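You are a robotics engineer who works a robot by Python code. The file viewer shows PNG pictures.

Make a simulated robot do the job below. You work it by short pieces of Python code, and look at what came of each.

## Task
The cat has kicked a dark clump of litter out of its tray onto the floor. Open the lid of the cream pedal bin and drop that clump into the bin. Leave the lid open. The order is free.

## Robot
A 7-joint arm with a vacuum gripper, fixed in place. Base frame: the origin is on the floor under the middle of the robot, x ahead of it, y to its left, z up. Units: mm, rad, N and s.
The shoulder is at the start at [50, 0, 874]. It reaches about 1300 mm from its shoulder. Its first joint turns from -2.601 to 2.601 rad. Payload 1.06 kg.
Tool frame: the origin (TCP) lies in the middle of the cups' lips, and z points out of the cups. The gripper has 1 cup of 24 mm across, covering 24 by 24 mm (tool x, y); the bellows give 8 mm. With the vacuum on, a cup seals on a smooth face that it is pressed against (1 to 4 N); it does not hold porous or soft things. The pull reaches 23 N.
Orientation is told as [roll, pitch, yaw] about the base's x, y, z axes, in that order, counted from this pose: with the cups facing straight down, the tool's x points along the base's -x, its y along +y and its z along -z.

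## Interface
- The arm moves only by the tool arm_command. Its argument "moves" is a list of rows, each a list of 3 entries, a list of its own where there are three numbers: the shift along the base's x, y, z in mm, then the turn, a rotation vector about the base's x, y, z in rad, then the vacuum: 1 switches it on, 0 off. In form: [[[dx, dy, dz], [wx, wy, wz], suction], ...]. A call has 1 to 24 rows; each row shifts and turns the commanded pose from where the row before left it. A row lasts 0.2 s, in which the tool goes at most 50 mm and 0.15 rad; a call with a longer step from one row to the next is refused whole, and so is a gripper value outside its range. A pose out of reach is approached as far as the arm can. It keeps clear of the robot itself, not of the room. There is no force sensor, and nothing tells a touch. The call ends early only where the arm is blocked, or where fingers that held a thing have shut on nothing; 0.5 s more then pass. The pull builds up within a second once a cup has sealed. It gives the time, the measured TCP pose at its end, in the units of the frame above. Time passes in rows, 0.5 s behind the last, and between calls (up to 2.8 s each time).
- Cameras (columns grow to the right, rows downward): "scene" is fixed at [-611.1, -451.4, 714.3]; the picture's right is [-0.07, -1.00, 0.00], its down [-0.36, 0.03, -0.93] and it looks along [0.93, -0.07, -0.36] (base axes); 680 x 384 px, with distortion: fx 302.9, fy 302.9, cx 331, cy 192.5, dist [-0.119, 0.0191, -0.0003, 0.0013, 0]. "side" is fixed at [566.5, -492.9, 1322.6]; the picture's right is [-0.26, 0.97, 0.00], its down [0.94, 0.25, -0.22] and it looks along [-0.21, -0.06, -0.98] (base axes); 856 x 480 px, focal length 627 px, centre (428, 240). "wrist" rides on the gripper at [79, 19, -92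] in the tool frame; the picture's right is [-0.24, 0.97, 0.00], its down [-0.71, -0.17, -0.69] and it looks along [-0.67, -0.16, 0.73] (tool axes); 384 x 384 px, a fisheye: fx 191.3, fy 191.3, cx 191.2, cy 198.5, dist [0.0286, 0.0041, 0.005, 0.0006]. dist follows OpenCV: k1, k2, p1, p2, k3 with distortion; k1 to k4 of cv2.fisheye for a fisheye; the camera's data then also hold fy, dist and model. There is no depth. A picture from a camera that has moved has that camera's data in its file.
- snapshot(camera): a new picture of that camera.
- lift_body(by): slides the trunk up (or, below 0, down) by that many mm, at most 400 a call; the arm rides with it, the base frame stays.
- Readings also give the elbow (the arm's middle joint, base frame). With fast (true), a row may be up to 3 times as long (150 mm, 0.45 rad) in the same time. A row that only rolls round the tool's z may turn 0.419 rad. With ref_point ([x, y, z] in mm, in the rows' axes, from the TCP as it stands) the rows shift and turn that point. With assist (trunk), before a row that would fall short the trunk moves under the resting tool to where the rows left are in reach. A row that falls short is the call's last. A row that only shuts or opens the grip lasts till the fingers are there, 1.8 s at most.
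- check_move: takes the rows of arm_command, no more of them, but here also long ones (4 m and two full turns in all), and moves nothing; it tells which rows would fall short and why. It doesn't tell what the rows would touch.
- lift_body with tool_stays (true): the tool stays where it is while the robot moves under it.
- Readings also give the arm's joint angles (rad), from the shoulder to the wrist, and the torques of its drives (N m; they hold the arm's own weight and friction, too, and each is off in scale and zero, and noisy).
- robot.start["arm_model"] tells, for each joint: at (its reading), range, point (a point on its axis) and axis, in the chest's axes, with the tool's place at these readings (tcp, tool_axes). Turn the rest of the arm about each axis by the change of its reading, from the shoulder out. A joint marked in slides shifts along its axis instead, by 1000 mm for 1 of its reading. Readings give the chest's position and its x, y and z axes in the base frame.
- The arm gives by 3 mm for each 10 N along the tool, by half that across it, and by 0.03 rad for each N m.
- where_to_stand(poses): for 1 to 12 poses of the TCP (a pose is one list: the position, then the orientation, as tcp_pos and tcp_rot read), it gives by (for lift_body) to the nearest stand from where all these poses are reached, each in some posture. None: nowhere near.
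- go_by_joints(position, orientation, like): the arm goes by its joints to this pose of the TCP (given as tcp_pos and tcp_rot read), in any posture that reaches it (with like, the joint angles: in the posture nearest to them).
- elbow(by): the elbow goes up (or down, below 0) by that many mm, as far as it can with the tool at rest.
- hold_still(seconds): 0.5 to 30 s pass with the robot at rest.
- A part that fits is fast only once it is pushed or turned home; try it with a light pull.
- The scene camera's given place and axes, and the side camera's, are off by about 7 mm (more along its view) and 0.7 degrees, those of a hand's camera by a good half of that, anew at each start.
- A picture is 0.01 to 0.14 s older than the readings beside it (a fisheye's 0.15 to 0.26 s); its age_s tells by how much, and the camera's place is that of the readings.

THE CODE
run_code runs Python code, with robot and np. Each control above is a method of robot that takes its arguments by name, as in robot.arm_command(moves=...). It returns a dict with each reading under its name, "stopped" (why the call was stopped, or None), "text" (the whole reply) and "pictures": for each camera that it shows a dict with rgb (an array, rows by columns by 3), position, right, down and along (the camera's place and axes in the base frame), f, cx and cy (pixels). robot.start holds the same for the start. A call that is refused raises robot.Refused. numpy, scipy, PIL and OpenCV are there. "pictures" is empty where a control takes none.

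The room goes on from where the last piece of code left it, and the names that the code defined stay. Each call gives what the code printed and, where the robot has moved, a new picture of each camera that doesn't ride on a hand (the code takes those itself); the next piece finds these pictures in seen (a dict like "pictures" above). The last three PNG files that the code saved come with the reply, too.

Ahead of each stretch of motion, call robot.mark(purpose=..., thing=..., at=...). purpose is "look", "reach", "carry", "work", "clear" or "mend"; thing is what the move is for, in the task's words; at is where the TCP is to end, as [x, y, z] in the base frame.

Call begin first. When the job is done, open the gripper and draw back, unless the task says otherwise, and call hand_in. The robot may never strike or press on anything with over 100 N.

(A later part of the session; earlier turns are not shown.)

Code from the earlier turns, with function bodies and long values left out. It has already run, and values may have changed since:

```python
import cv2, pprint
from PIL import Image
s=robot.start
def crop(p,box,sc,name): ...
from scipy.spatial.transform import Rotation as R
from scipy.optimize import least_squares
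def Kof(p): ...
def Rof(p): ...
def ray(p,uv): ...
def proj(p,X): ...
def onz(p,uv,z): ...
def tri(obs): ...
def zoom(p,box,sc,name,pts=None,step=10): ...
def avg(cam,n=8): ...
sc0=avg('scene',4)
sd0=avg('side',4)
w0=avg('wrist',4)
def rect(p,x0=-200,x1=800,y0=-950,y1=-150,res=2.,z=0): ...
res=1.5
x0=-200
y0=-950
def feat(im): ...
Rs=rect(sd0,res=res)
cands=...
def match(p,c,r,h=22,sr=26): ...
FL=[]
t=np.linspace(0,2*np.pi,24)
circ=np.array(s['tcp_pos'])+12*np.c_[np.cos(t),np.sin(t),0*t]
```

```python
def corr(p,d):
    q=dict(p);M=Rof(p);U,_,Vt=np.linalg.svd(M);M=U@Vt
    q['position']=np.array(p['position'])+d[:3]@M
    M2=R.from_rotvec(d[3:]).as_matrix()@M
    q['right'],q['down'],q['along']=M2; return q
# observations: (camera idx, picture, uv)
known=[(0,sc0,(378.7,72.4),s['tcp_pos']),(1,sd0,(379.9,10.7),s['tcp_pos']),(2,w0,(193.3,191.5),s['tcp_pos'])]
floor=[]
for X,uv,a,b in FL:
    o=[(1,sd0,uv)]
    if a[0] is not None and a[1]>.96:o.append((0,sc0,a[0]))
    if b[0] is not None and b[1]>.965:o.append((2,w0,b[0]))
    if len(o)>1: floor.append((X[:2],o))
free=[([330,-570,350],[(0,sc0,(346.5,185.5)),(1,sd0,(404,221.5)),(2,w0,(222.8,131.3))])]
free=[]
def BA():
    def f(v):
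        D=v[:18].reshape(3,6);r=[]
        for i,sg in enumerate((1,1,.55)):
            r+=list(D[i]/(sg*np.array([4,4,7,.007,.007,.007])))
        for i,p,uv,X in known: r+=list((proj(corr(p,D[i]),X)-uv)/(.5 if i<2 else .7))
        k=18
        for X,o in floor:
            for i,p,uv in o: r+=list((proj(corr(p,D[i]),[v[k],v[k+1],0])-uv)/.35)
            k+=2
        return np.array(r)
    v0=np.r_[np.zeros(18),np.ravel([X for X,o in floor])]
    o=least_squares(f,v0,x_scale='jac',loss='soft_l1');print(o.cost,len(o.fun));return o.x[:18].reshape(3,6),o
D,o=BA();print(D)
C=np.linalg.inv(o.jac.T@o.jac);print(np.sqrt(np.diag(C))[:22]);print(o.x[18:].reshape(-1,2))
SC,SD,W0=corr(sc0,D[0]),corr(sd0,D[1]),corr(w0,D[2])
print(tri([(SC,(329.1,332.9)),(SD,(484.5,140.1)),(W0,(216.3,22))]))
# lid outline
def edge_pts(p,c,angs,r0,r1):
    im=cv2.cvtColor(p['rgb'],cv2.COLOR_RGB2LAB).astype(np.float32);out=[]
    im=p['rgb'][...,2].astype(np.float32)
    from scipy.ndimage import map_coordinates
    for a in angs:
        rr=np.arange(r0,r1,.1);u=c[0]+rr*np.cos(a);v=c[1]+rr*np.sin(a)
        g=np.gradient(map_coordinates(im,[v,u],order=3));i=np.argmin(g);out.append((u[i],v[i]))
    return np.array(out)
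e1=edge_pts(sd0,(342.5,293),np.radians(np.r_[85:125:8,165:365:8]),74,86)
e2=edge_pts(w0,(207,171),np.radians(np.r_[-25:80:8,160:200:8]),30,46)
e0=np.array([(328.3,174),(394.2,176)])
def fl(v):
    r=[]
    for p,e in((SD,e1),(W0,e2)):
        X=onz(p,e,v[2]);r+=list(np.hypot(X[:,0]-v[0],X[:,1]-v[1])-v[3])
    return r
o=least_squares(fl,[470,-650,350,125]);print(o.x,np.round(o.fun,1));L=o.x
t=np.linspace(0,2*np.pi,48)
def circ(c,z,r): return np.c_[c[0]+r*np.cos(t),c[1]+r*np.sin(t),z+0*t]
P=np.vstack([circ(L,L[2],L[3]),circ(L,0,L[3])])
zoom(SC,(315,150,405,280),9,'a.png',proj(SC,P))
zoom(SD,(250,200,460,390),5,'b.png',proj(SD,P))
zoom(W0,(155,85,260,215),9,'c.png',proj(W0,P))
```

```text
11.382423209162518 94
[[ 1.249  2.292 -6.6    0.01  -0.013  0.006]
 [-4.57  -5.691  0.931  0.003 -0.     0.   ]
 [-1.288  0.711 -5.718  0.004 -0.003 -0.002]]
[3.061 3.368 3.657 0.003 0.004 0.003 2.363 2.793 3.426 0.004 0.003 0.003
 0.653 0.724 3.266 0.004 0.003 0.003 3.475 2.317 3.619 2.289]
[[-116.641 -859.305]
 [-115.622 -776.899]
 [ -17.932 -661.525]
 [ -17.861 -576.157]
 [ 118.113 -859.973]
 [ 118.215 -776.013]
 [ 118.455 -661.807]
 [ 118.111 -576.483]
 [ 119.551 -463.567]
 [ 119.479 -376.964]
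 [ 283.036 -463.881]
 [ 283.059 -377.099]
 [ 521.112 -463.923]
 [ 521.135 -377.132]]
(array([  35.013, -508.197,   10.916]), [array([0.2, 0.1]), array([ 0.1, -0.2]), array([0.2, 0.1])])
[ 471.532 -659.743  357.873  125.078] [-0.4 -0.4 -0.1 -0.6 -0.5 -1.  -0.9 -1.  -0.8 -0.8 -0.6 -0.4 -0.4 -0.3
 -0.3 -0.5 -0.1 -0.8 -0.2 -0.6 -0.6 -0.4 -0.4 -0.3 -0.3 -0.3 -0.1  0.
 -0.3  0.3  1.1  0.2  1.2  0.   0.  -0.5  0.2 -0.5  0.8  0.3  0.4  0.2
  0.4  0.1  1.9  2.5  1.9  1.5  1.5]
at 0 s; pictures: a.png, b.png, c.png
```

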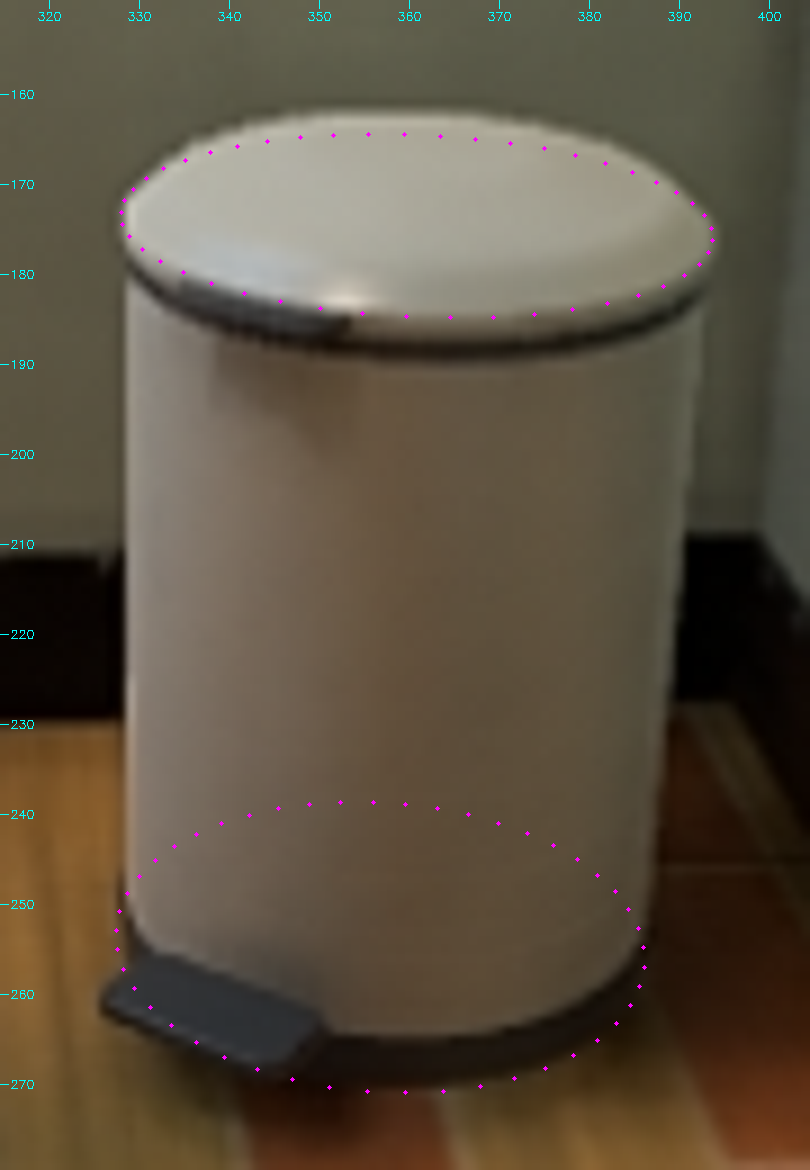

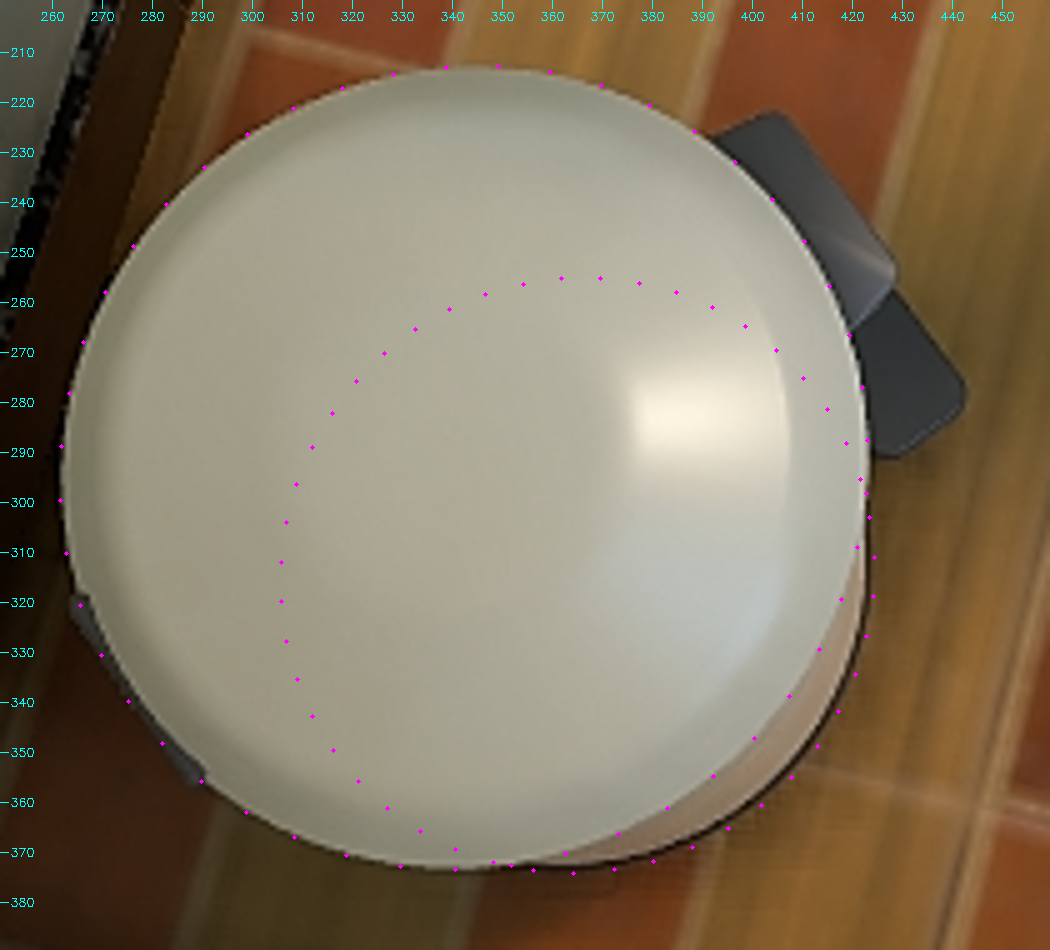

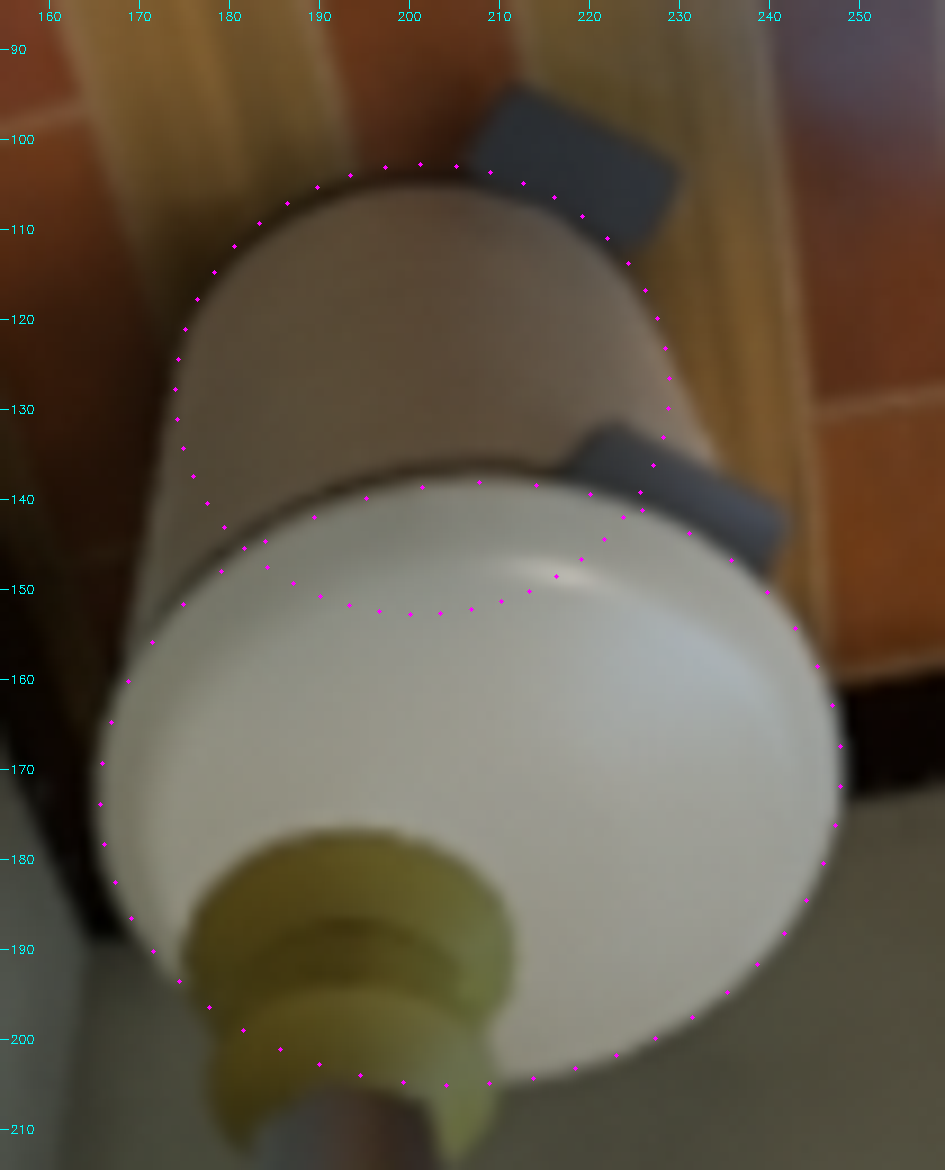

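```python
print('tab',tri([(SD,(404.5,221)),(W0,(222.5,130.8))]),tri([(SD,(429.5,254.5)),(W0,(242.5,142))]))
print('tab z355',onz(SD,[(404.5,221),(429.5,254.5),(392.5,227),(420,265)],355))
print('hinge',onz(SD,[(263,321),(289,357.5),(266,318),(291,354)],352))
print('pedal',tri([(SD,(444,278.5)),(W0,(230.8,104)),(SC,(325.3,260.5))]),tri([(W0,(212,93.5)),(SC,(345.5,268))]))
print('wall base y',onz(SD,[(349,12),(310,135),(228,385)],0))
print('skirt top y',onz(SD,[(335,0),(262,218),(206,392)],80))
print('wall x',onz(SD,[(206,392),(350,431),(482,468)],80))
print('corner',tri([(SD,(206,392)),(SC,(399,208.7)),(W0,(165,189))]))
zoom(SD,(190,300,330,430),8,'a.png')
zoom(SD,(255,305,305,370),16,'b.png',step=5)
print(ray(SC,(529,130.7)),ray(SC,(509,127.5)))
for uv in[(529,130.7),(509,127.5)]:
    d=ray(SC,uv);print(SC['position']+d*(-905-SC['position'][1])/d[1])
```

```text
tab (array([ 338.175, -594.774,  354.421]), [array([1.1, 0. ]), array([-0.6,  0.3])]) (array([ 380.987, -543.893,  355.226]), [array([ 0.1, -0. ]), array([-0.1,  0. ])])
tab z355 [[ 338.718 -596.41   355.   ]
 [ 381.003 -544.093  355.   ]
 [ 353.062 -612.241  355.   ]
 [ 401.011 -554.204  355.   ]]
hinge [[ 547.135 -765.775  352.   ]
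 [ 589.709 -710.331  352.   ]
 [ 541.559 -762.727  352.   ]
 [ 583.917 -708.964  352.   ]]
pedal (array([ 364.619, -517.582,   43.692]), [array([-0.4,  0.3]), array([-0. , -0.3]), array([-0.2, -0.1])]) (array([ 306.613, -587.088,   46.53 ]), [array([-0.6, -0. ]), array([-0.6, -0.1])])
wall base y [[-196.964 -891.182    0.   ]
 [ 119.463 -889.36     0.   ]
 [ 684.932 -891.545    0.   ]]
skirt top y [[-171.45  -905.726   80.   ]
 [ 343.772 -907.536   80.   ]
 [ 700.847 -904.57    80.   ]]
wall x [[ 700.847 -904.57    80.   ]
 [ 699.061 -615.862   80.   ]
 [ 699.63  -357.009   80.   ]]
corner (array([ 697.731, -899.834,   98.288]), [array([-0.4, -0.7]), array([-0.6,  0.3]), array([-0.3,  0.4])])
[ 0.769 -0.627 -0.129] [ 0.802 -0.584 -0.127]
[ -62.791 -905.     621.203]
[   3.395 -905.     616.026]
at 0 s; pictures: a.png, b.png
```

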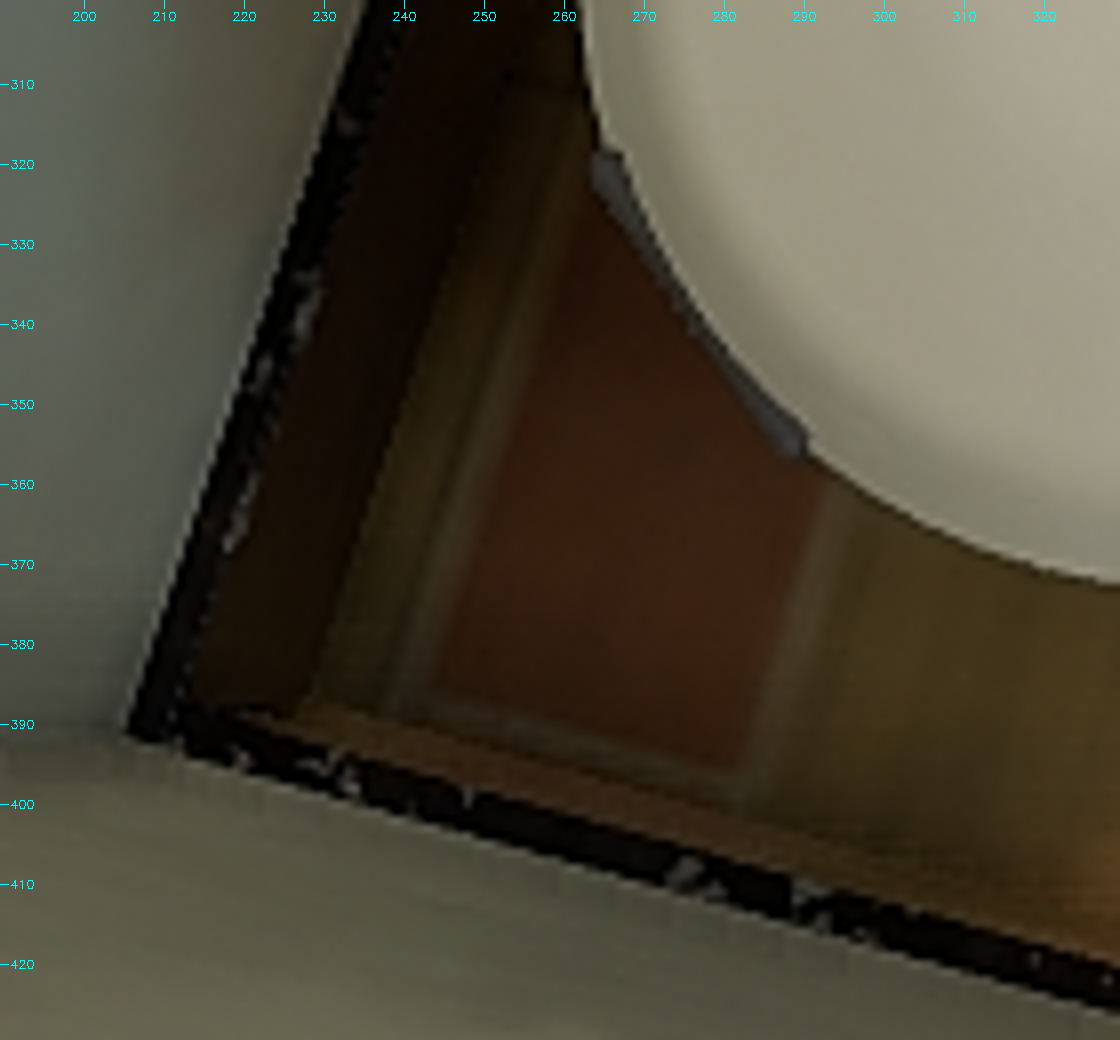

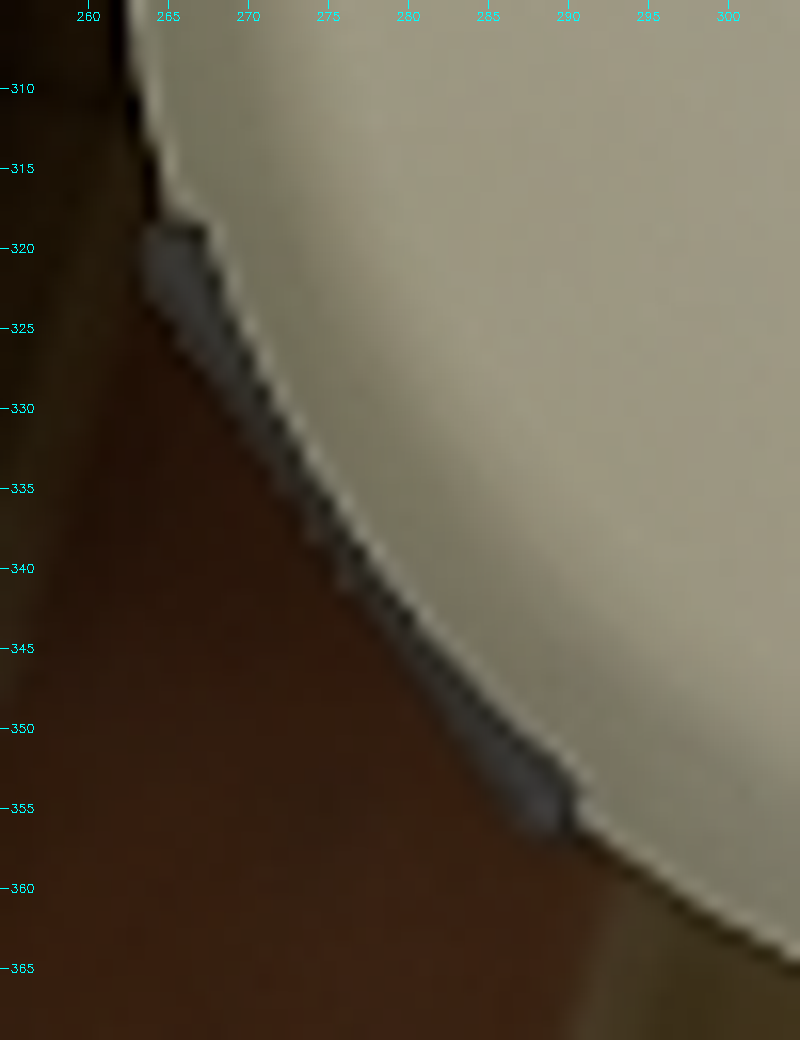

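```python
c=np.array([471.5,-659.7,0]);f=np.array([-0.783,0.622,0]);f/=np.linalg.norm(f);ez=np.array([0,0,1.]);lat=np.cross(ez,f)
R0=np.diag([-1.,1,-1])
def Rt(rpy): return R.from_euler('xyz',rpy)
am=s['arm_model']
def fk(q,chest):
    T=np.eye(4)
    for i in range(7):
        a=np.array(am['axis'][i]);a=a/np.linalg.norm(a);p=np.array(am['point'][i]);d=q[i]-am['at'][i];M=np.eye(4)
        if am['slides'][i]: M[:3,3]=a*d*1000
        else: M[:3,:3]=R.from_rotvec(a*d).as_matrix();M[:3,3]=p-M[:3,:3]@p
        T=T@M
    return T[:3,:3]@am['tcp']+T[:3,3]+chest, R.from_matrix(T[:3,:3])
def ik(P,Q,q0,chest):
    def r(q):
        p,Qq=fk(q,chest);return np.r_[(p-P)/200,(Qq*Q.inv()).as_rotvec(),1e-3*(q-q0)]
    return least_squares(r,q0).x
yaw=np.arctan2(-f[1],-f[0]);QH=Rt([0,-1.55,yaw]);print(yaw)
H=c-120*f+355*ez
def tcp_at(th,rho=251,h=-5):
    th=np.radians(th);u=f*np.cos(th)+ez*np.sin(th);n=-f*np.sin(th)+ez*np.cos(th)
    return H+rho*u+h*n-12*ez
pre=c+165*f+326*ez
print(robot.where_to_stand(poses=[list(pre)+[0,-1.55,yaw],list(tcp_at(0))+[0,-1.55,yaw],list(tcp_at(45))+[0,-1.55,yaw],list(tcp_at(100))+[0,-1.55,yaw],[35,-508,15,0,0,0],[455,-645,380,0,0,0]])['text'])
def bez(Ps,u):
    Ps=[np.array(p,float) for p in Ps]
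    while len(Ps)>1: Ps=[a*(1-u)+b*u for a,b in zip(Ps,Ps[1:])]
    return Ps[0]
def slerp(A,B,u): return R.from_rotvec((B*A.inv()).as_rotvec()*u)*A
def ease(n,a=.25):
    x=(np.arange(n)+.5)/n;v=np.minimum(1,np.minimum(x,1-x)/a);return np.cumsum(v)/v.sum()
def rows(P0,Q0,path,vac):
    out=[]
    for k,(P,Q) in enumerate(path):
        out.append([list(map(float,P-P0)),list(map(float,(Q*Q0.inv()).as_rotvec())),int(vac if np.isscalar(vac) else vac[k])]);P0,Q0=P,Q
    return out
dz=-180
P0=np.array(s['tcp_pos'])+[0,0,dz];Q0=Rt(s['tcp_rot'])
path=[(bez([P0,P0+[20,50,-90],pre+70*f,pre],u),slerp(Q0,QH,min(1,u*1.05))) for u in ease(18)]
q=np.array(s['joint angles']);chest=np.array(s['chest position'])+[0,0,dz]
for P,Q in path+[(tcp_at(a),QH) for a in range(0,111,15)]:
    q=ik(P,Q,q,chest);print(P.round(),(P+Q.apply([0,0,193])).round(),q)
tab=[c+r*f+w*lat+z*ez for r in(125,143) for w in(-33,33) for z in(350,357)]
zoom(SC,(325,172,360,195),28,'a.png',proj(SC,tab),step=5)
```

```text
-0.6713050663172356
by: None
[ 209. -644.  541.] [ 206. -644.  734.] [ 1.334  1.631  0.107  0.078  0.012 -1.626 -1.327]
[ 210. -640.  535.] [ 200. -637.  727.] [ 1.34   1.622  0.103  0.074  0.046 -1.594 -1.319]
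[ 213. -634.  523.] [ 191. -626.  715.] [ 1.35   1.603  0.096  0.067  0.103 -1.538 -1.308]
[ 218. -624.  507.] [ 179. -610.  695.] [ 1.363  1.572  0.086  0.057  0.182 -1.456 -1.299]
[ 225. -612.  485.] [ 166. -588.  667.] [ 1.377  1.526  0.075  0.046  0.288 -1.344 -1.301]
[ 233. -600.  463.] [ 155. -565.  636.] [ 1.389  1.47   0.064  0.035  0.401 -1.227 -1.32 ]
[ 242. -588.  442.] [ 146. -543.  603.] [ 1.397  1.407  0.054  0.025  0.527 -1.109 -1.362]
[ 252. -576.  421.] [ 140. -521.  568.] [ 1.401  1.337  0.047  0.018  0.674 -0.994 -1.432]
[ 262. -566.  401.] [ 137. -501.  532.] [ 1.4    1.263  0.041  0.012  0.849 -0.889 -1.535]
[ 273. -558.  383.] [ 137. -482.  496.] [ 1.394  1.187  0.039  0.01   1.059 -0.803 -1.676]
[ 285. -551.  366.] [ 139. -465.  460.] [ 1.382  1.112  0.039  0.01   1.303 -0.747 -1.852]
[ 296. -546.  352.] [ 145. -451.  425.] [ 1.364  1.044  0.042  0.013  1.567 -0.727 -2.045]
[ 308. -545.  341.] [ 154. -441.  392.] [ 1.34   0.983  0.047  0.018  1.827 -0.742 -2.229]
[ 321. -546.  332.] [ 166. -434.  361.] [ 1.311  0.934  0.054  0.025  2.063 -0.786 -2.385]
[ 330. -549.  328.] [ 178. -432.  340.] [ 1.285  0.905  0.061  0.032  2.226 -0.832 -2.481]
[ 337. -553.  326.] [ 186. -433.  330.] [ 1.269  0.896  0.065  0.036  2.298 -0.852 -2.518]
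[ 341. -556.  326.] [ 190. -436.  330.] [ 1.262  0.9    0.067  0.038  2.303 -0.846 -2.519]
[ 342. -557.  326.] [ 191. -437.  330.] [ 1.26   0.901  0.068  0.039  2.304 -0.844 -2.519]
[ 369. -578.  338.] [ 218. -458.  342.] [ 1.221  0.946  0.076  0.047  2.315 -0.79  -2.502]
[ 375. -583.  403.] [ 224. -463.  407.] [ 1.214  1.045  0.06   0.031  2.244 -0.721 -2.399]
[ 393. -598.  464.] [ 242. -478.  468.] [ 1.19   1.158  0.056  0.027  2.158 -0.637 -2.274]
[ 424. -622.  517.] [ 273. -502.  521.] [ 1.155  1.266  0.062  0.033  2.058 -0.554 -2.139]
[ 464. -654.  558.] [ 313. -534.  562.] [ 1.115  1.352  0.079  0.05   1.959 -0.482 -2.013]
[ 511. -691.  584.] [ 360. -571.  588.] [ 1.075  1.409  0.104  0.075  1.884 -0.426 -1.921]
[ 562. -731.  594.] [ 410. -611.  598.] [ 1.039  1.436  0.133  0.104  1.853 -0.384 -1.882]
[ 613. -772.  587.] [ 461. -652.  591.] [ 1.009  1.438  0.163  0.134  1.877 -0.355 -1.903]
at 0 s; pictures: scene, side, a.png
```

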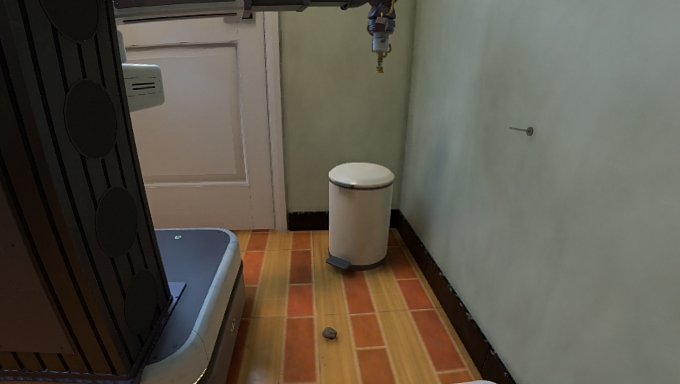

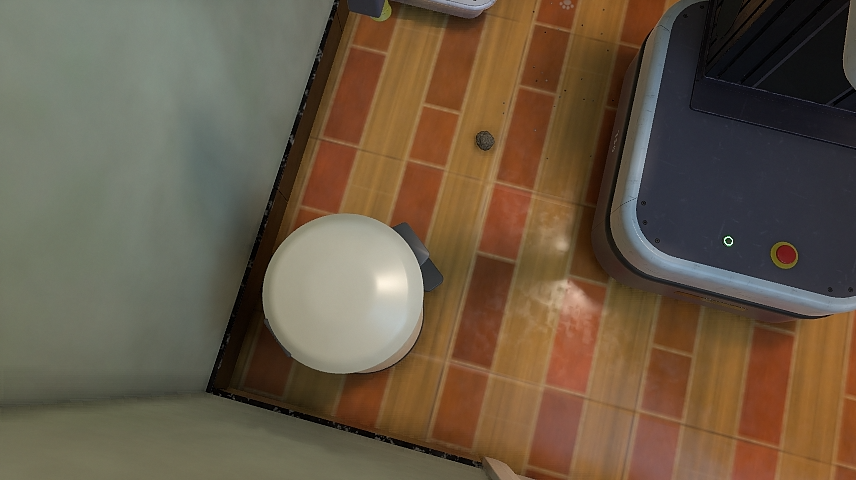

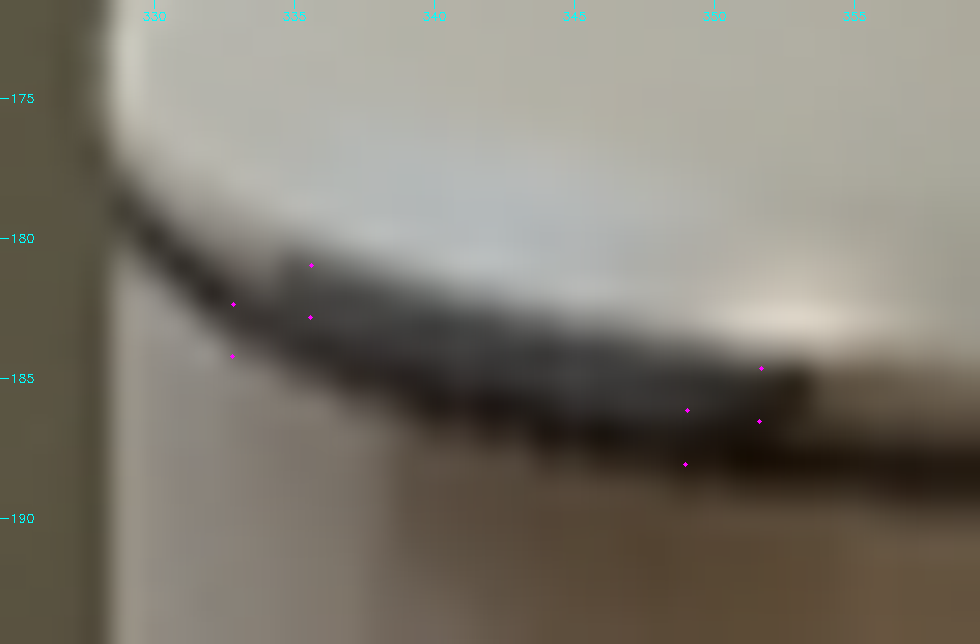

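```python
PS=[list(pre)+[0,-1.55,yaw],list(tcp_at(0))+[0,-1.55,yaw],list(tcp_at(45))+[0,-1.55,yaw],list(tcp_at(100))+[0,-1.55,yaw],[35,-508,15,0,0,0],[455,-645,380,0,0,0]]
PS=[[float(x) for x in p] for p in PS]
for p in PS: print(np.round(p,2),robot.where_to_stand(poses=[p])['text'])
Pn=np.array(s['tcp_pos'])
print(robot.check_move(moves=rows(Pn,Q0,path+[(tcp_at(a),QH) for a in (0,30,60,95)],0))['text'])
print(robot.check_move(moves=rows(Pn,Q0,[(np.array([35,-508,300.]),Q0),(np.array([35,-508,100.]),Q0),(np.array([35,-508,15.]),Q0)],0))['text'])
```

```text
[ 342.3  -557.07  326.      0.     -1.55   -0.67] by: -300.0
[ 368.93 -578.22  338.      0.     -1.55   -0.67] by: -300.0
[ 423.72 -621.75  516.95    0.     -1.55   -0.67] by: -100.0
[ 595.73 -758.39  591.05    0.     -1.55   -0.67] by: 0.0
[  35. -508.   15.    0.    0.    0.] by: None
[ 455. -645.  380.    0.    0.    0.] by: 0.0
would fall short: row 10, 11, 12, 13, 14, 15, 16, 17, 18, 19, 20, 21 (row 10: the arm would meet the robot's body; short by 24.0 mm and 0.14 rad; another posture of the arm reaches the last pose; with assist the robot looks for a place from which the rows are in reach)
would fall short: row 1, 2, 3 (row 1: the arm would meet the robot's body; short by 21.0 mm and 0.0 rad; the last pose is in reach with the trunk moved by -350.0 mm; with assist the robot looks for a place from which the rows are in reach)
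at 0 s; pictures: scene, side
```

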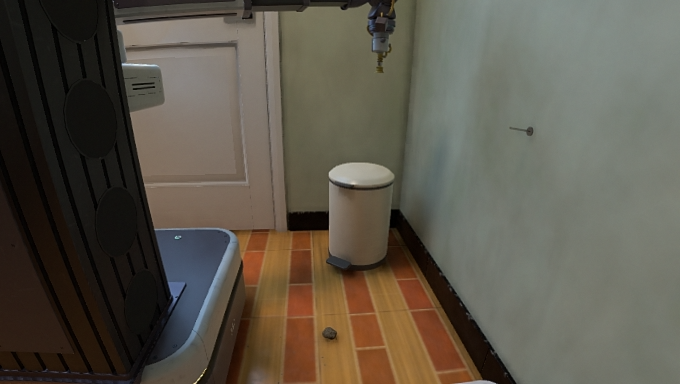

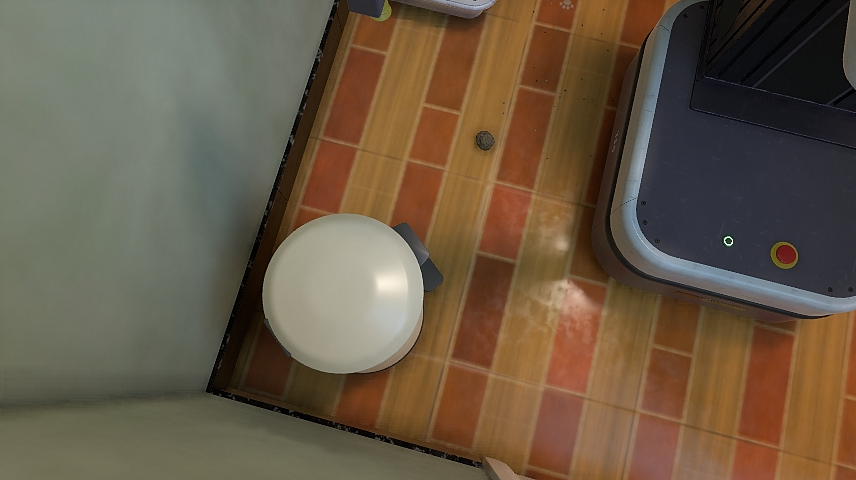

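```python
print(robot.where_to_stand(poses=PS[:4]+PS[5:])['text'])
for z in(15,30,60):
  for roll in(0,.15,.3,-.15,-.3):
    print(z,roll,robot.where_to_stand(poses=[[35,-508,z,roll,0,0]])['text'],robot.check_move(moves=rows(Pn,Q0,[(np.array([35,-508,z*1.]),Rt([roll,0,0]))],0))['text'][60:200])
dz=-350
P0=np.array(s['tcp_pos'])+[0,0,dz]
pre=c+160*f+326*ez
path=[(bez([P0,P0+[40,30,-20],pre+30*f,pre],u),slerp(Q0,QH,u)) for u in ease(16)]
q=np.array(s['joint angles']);chest=np.array(s['chest position'])+[0,0,dz]
for P,Q in path+[(tcp_at(a),QH) for a in range(0,111,15)]:
    q=ik(P,Q,q,chest);print(P.round(),(P+Q.apply([0,0,193])).round(),q,round(np.linalg.norm((P-c)[:2])))
print(ik(np.array([35,-508,15.]),Q0,np.array(s['joint angles']),chest))
```

```text
by: -300.0
15 0 by: None 's body; short by 292.0 mm and 0.0 rad; the last pose is in reach with the trunk moved by -350.0 mm; with assist the robot looks for a place
15 0.15 by: -300.0 's body; short by 280.0 mm and 0.052 rad; the last pose is in reach with the trunk moved by -300.0 mm; with assist the robot looks for a pla
15 0.3 by: -300.0 's body; short by 269.0 mm and 0.105 rad; the last pose is in reach with the trunk moved by -300.0 mm; with assist the robot looks for a pla
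15 -0.15 by: None 's body; short by 305.0 mm and 0.052 rad; the last pose is in reach with the trunk moved by -350.0 mm; with assist the robot looks for a pla
15 -0.3 by: None 's body; short by 317.0 mm and 0.122 rad; no clear posture reaches the last pose from here; with assist the robot looks for a place from whi
30 0 by: -300.0 's body; short by 277.0 mm and 0.0 rad; the last pose is in reach with the trunk moved by -300.0 mm; with assist the robot looks for a place
30 0.15 by: -300.0 's body; short by 265.0 mm and 0.052 rad; the last pose is in reach with the trunk moved by -300.0 mm; with assist the robot looks for a pla
30 0.3 by: -300.0 's body; short by 255.0 mm and 0.105 rad; the last pose is in reach with the trunk moved by -300.0 mm; with assist the robot looks for a pla
30 -0.15 by: None 's body; short by 290.0 mm and 0.07 rad; the last pose is in reach with the trunk moved by -350.0 mm; with assist the robot looks for a plac
30 -0.3 by: None 's body; short by 303.0 mm and 0.122 rad; the last pose is in reach with the trunk moved by -350.0 mm; with assist the robot looks for a pla
60 0 by: -300.0 's body; short by 248.0 mm and 0.0 rad; the last pose is in reach with the trunk moved by -300.0 mm; with assist the robot looks for a place
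60 0.15 by: -300.0 's body; short by 236.0 mm and 0.035 rad; the last pose is in reach with the trunk moved by -250.0 mm; with assist the robot looks for a pla
60 0.3 by: -300.0 's body; short by 225.0 mm and 0.105 rad; the last pose is in reach with the trunk moved by -250.0 mm; with assist the robot looks for a pla
60 -0.15 by: -300.0 's body; short by 262.0 mm and 0.052 rad; the last pose is in reach with the trunk moved by -300.0 mm; with assist the robot looks for a pla
60 -0.3 by: None 's body; short by 275.0 mm and 0.122 rad; the last pose is in reach with the trunk moved by -350.0 mm; with assist the robot looks for a pla
[ 209. -644.  373.] [ 206. -644.  566.] [ 1.333  1.634  0.107  0.078  0.014 -1.627 -1.326] 262
[ 213. -641.  371.] [ 201. -638.  564.] [ 1.338  1.631  0.103  0.074  0.055 -1.597 -1.313] 259
[ 220. -636.  368.] [ 194. -626.  559.] [ 1.346  1.625  0.097  0.068  0.123 -1.545 -1.294] 252
[ 231. -627.  363.] [ 184. -609.  549.] [ 1.355  1.612  0.087  0.058  0.218 -1.466 -1.272] 243
[ 243. -617.  358.] [ 175. -588.  536.] [ 1.362  1.591  0.075  0.046  0.326 -1.369 -1.257] 232
[ 257. -606.  352.] [ 169. -566.  519.] [ 1.365  1.563  0.064  0.035  0.438 -1.265 -1.254] 222
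[ 270. -595.  347.] [ 164. -544.  500.] [ 1.365  1.528  0.053  0.024  0.556 -1.155 -1.267] 212
[ 283. -585.  342.] [ 162. -522.  479.] [ 1.361  1.487  0.043  0.014  0.686 -1.042 -1.301] 203
[ 296. -575.  338.] [ 162. -502.  456.] [ 1.352  1.439  0.034  0.005  0.837 -0.93  -1.362] 194
[ 309. -567.  334.] [ 165. -483.  431.] [ 1.338  1.386  0.027 -0.002  1.018 -0.825 -1.459] 187
[ 320. -561.  331.] [ 170. -467.  406.] [ 1.321  1.33   0.023 -0.006  1.239 -0.737 -1.6  ] 180
[ 331. -558.  328.] [ 177. -454.  380.] [ 1.301  1.275  0.021 -0.008  1.502 -0.678 -1.785] 174
[ 338. -557.  327.] [ 184. -446.  358.] [ 1.281  1.228  0.022 -0.007  1.755 -0.658 -1.97 ] 168
[ 343. -558.  326.] [ 190. -442.  342.] [ 1.266  1.197  0.024 -0.005  1.936 -0.664 -2.102] 164
[ 345. -560.  326.] [ 194. -440.  333.] [ 1.257  1.18   0.025 -0.004  2.04  -0.674 -2.176] 161
[ 346. -560.  326.] [ 195. -440.  330.] [ 1.254  1.175  0.026 -0.003  2.074 -0.679 -2.2  ] 160
[ 369. -578.  338.] [ 218. -458.  342.] [ 1.221  1.214  0.035  0.006  2.06  -0.634 -2.167] 131
[ 375. -583.  403.] [ 224. -463.  407.] [ 1.214  1.339  0.029 -0.     1.901 -0.577 -1.971] 124
[ 393. -598.  464.] [ 242. -478.  468.] [ 1.19   1.463  0.034  0.005  1.717 -0.524 -1.751] 100
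[ 424. -622.  517.] [ 273. -502.  521.] [ 1.155  1.565  0.049  0.02   1.536 -0.484 -1.543] 61
[ 464. -654.  558.] [ 313. -534.  562.] [ 1.115  1.634  0.073  0.044  1.39  -0.451 -1.381] 10
[ 511. -691.  584.] [ 360. -571.  588.] [ 1.075  1.669  0.101  0.072  1.295 -0.42  -1.279] 50
[ 562. -731.  594.] [ 410. -611.  598.] [ 1.039  1.675  0.131  0.102  1.255 -0.388 -1.239] 115
[ 613. -772.  587.] [ 461. -652.  591.] [ 1.009  1.657  0.161  0.132  1.271 -0.354 -1.26 ] 180
[ 1.601  1.015  0.074  0.045 -0.    -1.017 -1.6  ]
at 0 s; pictures: scene, side
```

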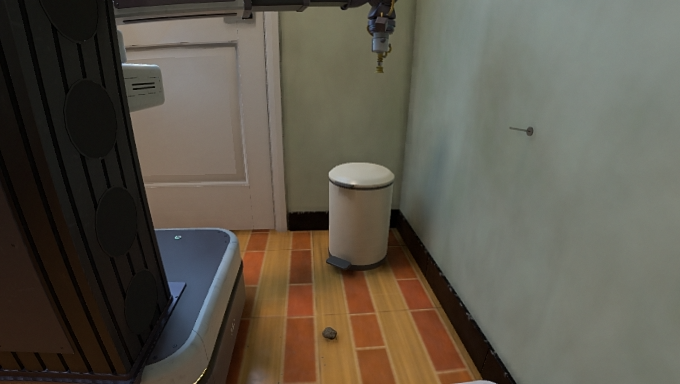

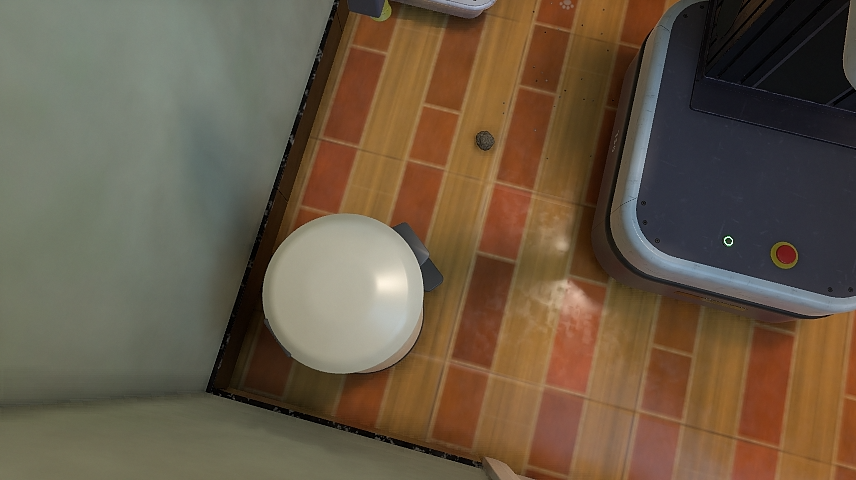

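```python
def pose(r): return np.array(r['tcp_pos'],float),Rt(r['tcp_rot'])
robot.mark(purpose='reach',thing='lid of the cream pedal bin',at=[float(x) for x in pre])
r=robot.lift_body(by=-340);print(r['text'])
r1=r;w1=avg('wrist',3);sc1=avg('scene',3);sd1=avg('side',3)
P0,Q0=pose(r)
path=[(bez([P0,P0+[45,20,-20],pre+25*f,pre],u),slerp(Q0,QH,u)) for u in ease(16)]
mv=rows(P0,Q0,path,0)
ck=robot.check_move(moves=rows(P0,Q0,path+[(tcp_at(a),QH) for a in(0,15,30,60,95)],0))['text'];print(ck)
if 'would fall short' not in ck:
    r=robot.arm_command(moves=mv);print(r['text'])
    r2=r;w2=avg('wrist',3);sc2=avg('scene',3);sd2=avg('side',3)
    P,Q=pose(r)
    def lip(P,Q): return P+Q.apply(12*np.c_[np.cos(t[::2]),np.sin(t[::2]),0*t[::2]])
    pts=np.vstack([lip(P,Q),tab])
    zoom(sc2,(300,160,380,220),12,'a.png',proj(corr(sc2,D[0]),pts))
    zoom(sd2,(380,190,480,280),10,'b.png',proj(corr(sd2,D[1]),pts))
    zoom(w2,(90,90,290,290),5,'c.png',proj(corr(w2,D[2]),pts))
```

```text
time_s: 4.8
tcp_pos: [207.6, -645.9, 383.5]
tcp_rot: [0.002, 0.0, -0.001]
joint angles: [1.332, 1.632, 0.108, 0.079, 0.0, -1.632, -1.332]
joint torques: [0.35, 18.91, 3.39, 2.31, 0.01, 0.1, 0.07]
elbow: [185.6, -548.1, 569.3]
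trunk travel left (down, up): [-29.0, 681.0]
chest position: [-0.2, -0.8, 535.6]
chest axes: [[1.0, 0.0, 0.0], [0.0, 1.0, 0.0001], [0.0, -0.0001, 1.0]]
wrist 4.108360782921157
scene 0.5361307387606792
side 0.5589940681112108
every row is in reach
time_s: 8.2
tcp_pos: [346.2, -560.9, 325.2]
tcp_rot: [-0.263, -1.545, -0.411]
joint angles: [1.251, 1.152, 0.021, 0.007, 2.101, -0.684, -2.241]
joint torques: [0.43, 13.97, -12.68, -10.54, 0.33, -0.52, -0.05]
elbow: [167.2, -353.8, 369.5]
joints allow a turn about the tool's z of: [5.236, -0.698]
trunk travel left (down, up): [-29.0, 681.0]
chest position: [-0.2, -0.8, 535.6]
chest axes: [[1.0, 0.0, 0.0], [0.0, 1.0, 0.0001], [0.0, -0.0001, 1.0]]
wrist 2.683679003351798
scene 0.536614120174833
side 0.5588050399534331
at 8 s; pictures: scene, side, a.png, b.png, c.png
```

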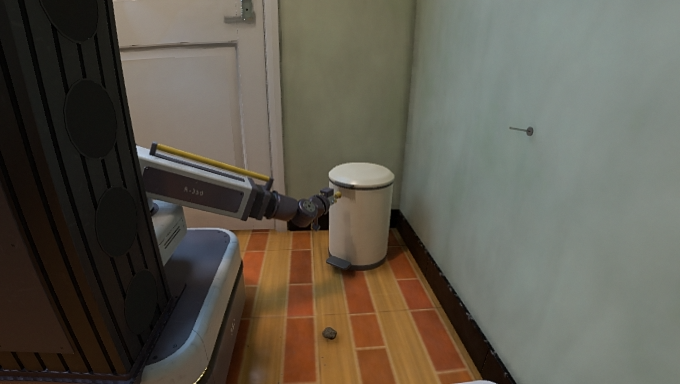

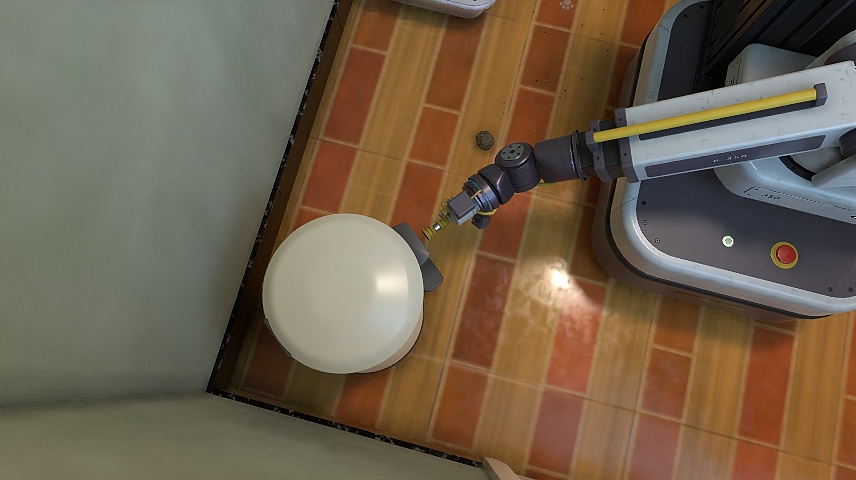

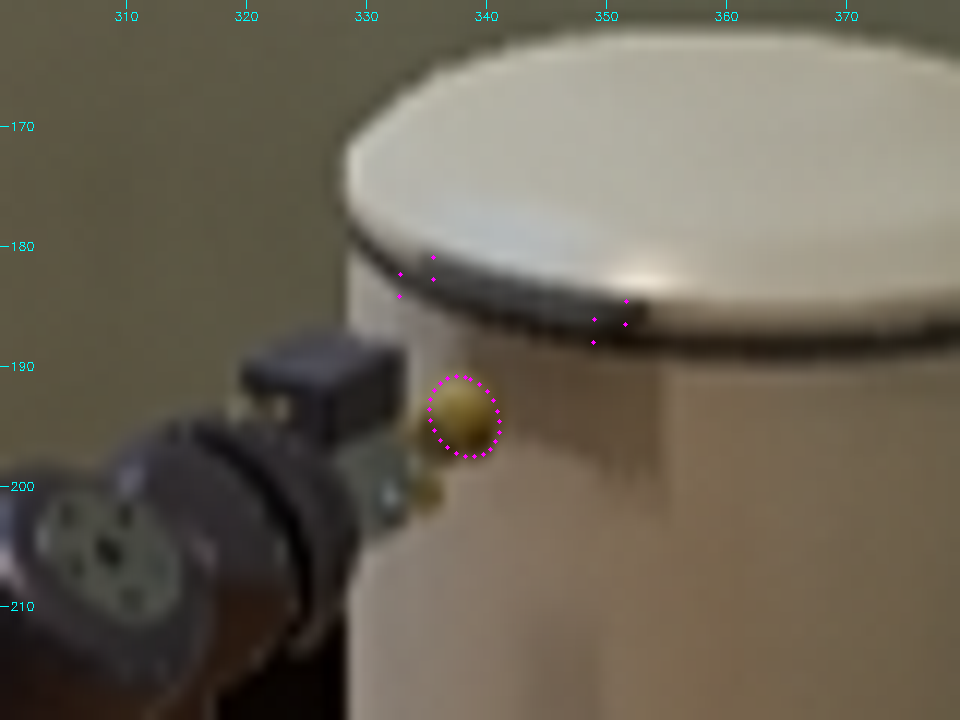

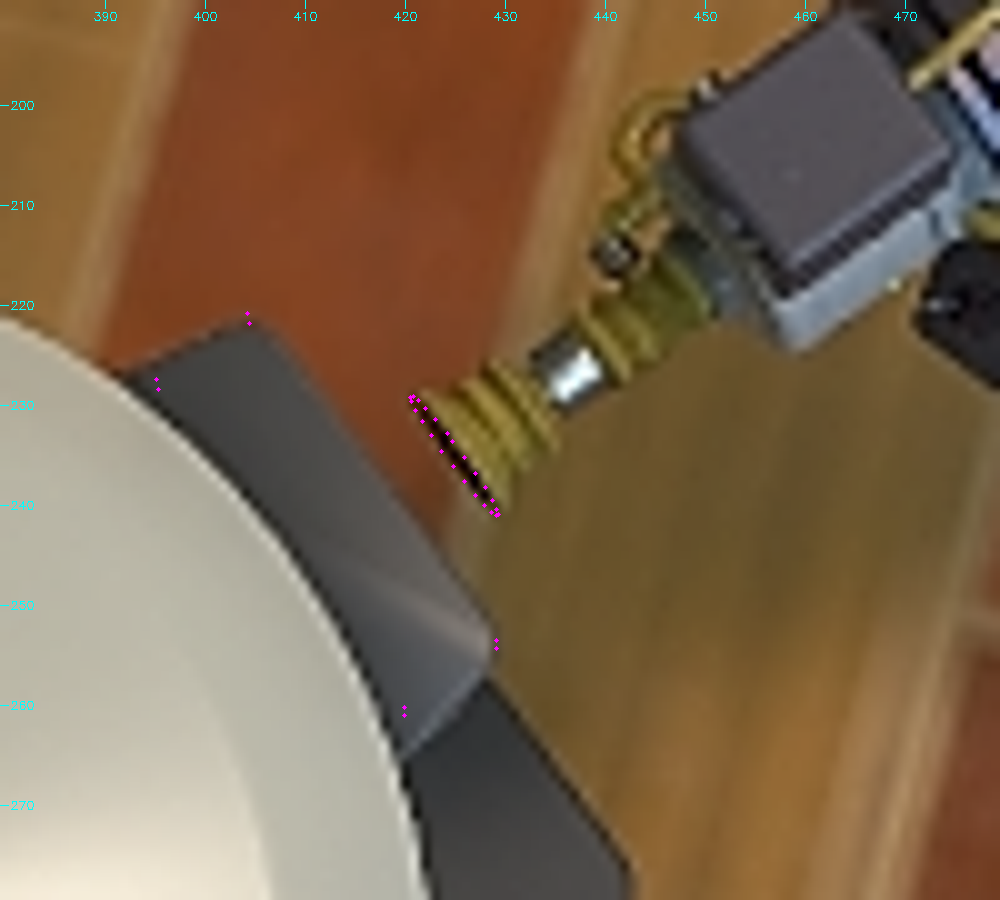

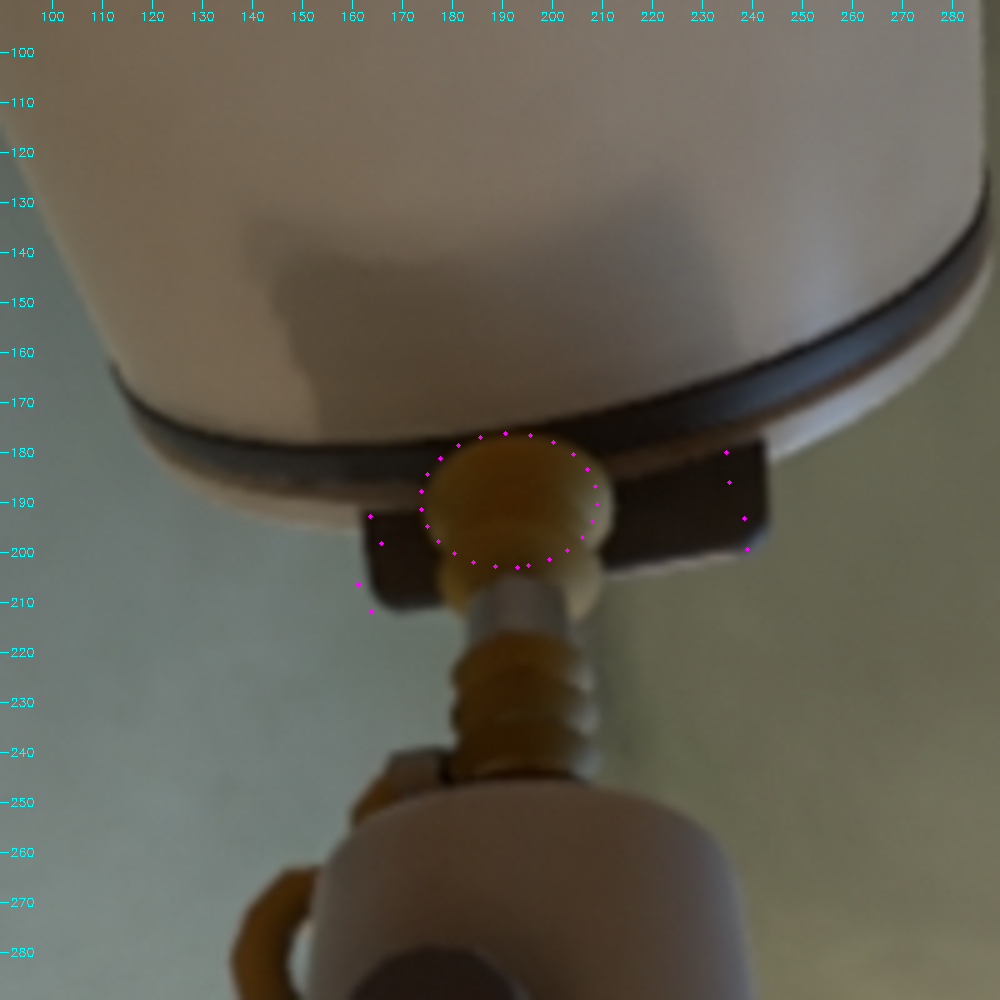

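```python
P,Q=pose(r)
under=c+130*f+329*ez
robot.mark(purpose='work',thing='lid of the cream pedal bin',at=[float(x) for x in tcp_at(45,250,-3)])
path=[(c+150*f+326*ez,QH),(c+138*f+326*ez,QH),(c+131*f+327*ez,QH),(c+130*f+333*ez,QH)]
path+=[(tcp_at(a,250,-3),QH) for a in (0,2,5,9,13,18,23,28,33,38,42,45)]
r=robot.arm_command(moves=rows(P,Q,path,0));print(r['text'])
r3=r;w3=avg('wrist',2);sc3=avg('scene',2);sd3=avg('side',2)
def lidpts(th,H=H):
    X=np.vstack([circ(c,351,125),[c+143*f+w*lat+355*ez for w in(-33,0,33)]])
    return H+R.from_rotvec(np.cross(f,ez)*np.radians(th)).apply(X-H)
def show(th,sc,sd,w,r,H=H):
    P,Q=pose(r);pts=np.vstack([lip(P,Q),lidpts(th,H),circ(c,349,122)])
    zoom(sc,(310,90,420,280),6,'a.png',proj(corr(sc,D[0]),pts))
    zoom(sd,(170,190,460,430),4,'b.png',proj(corr(sd,D[1]),pts),step=20)
    zoom(w,(0,0,384,384),2.6,'c.png',proj(corr(w,D[2]),pts),step=40)
show(45,sc3,sd3,w3,r)
```

```text
time_s: 11.9
tcp_pos: [425.6, -622.8, 517.3]
tcp_rot: [0.481, -1.552, -1.155]
joint angles: [1.15, 1.543, 0.042, 0.028, 1.587, -0.476, -1.588]
joint torques: [0.87, 16.75, 0.12, 0.2, 0.47, -0.03, -0.13]
elbow: [234.5, -409.2, 523.9]
joints allow a turn about the tool's z of: [4.538, -1.396]
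trunk travel left (down, up): [-29.0, 681.0]
chest position: [-0.2, -0.8, 535.6]
chest axes: [[1.0, 0.0, 0.0], [0.0, 1.0, 0.0001], [0.0, -0.0001, 1.0]]
wrist 4.710029884620949
scene 0.40044424019607844
side 0.41544043678608517
at 12 s; pictures: scene, side, a.png, b.png, c.png
```

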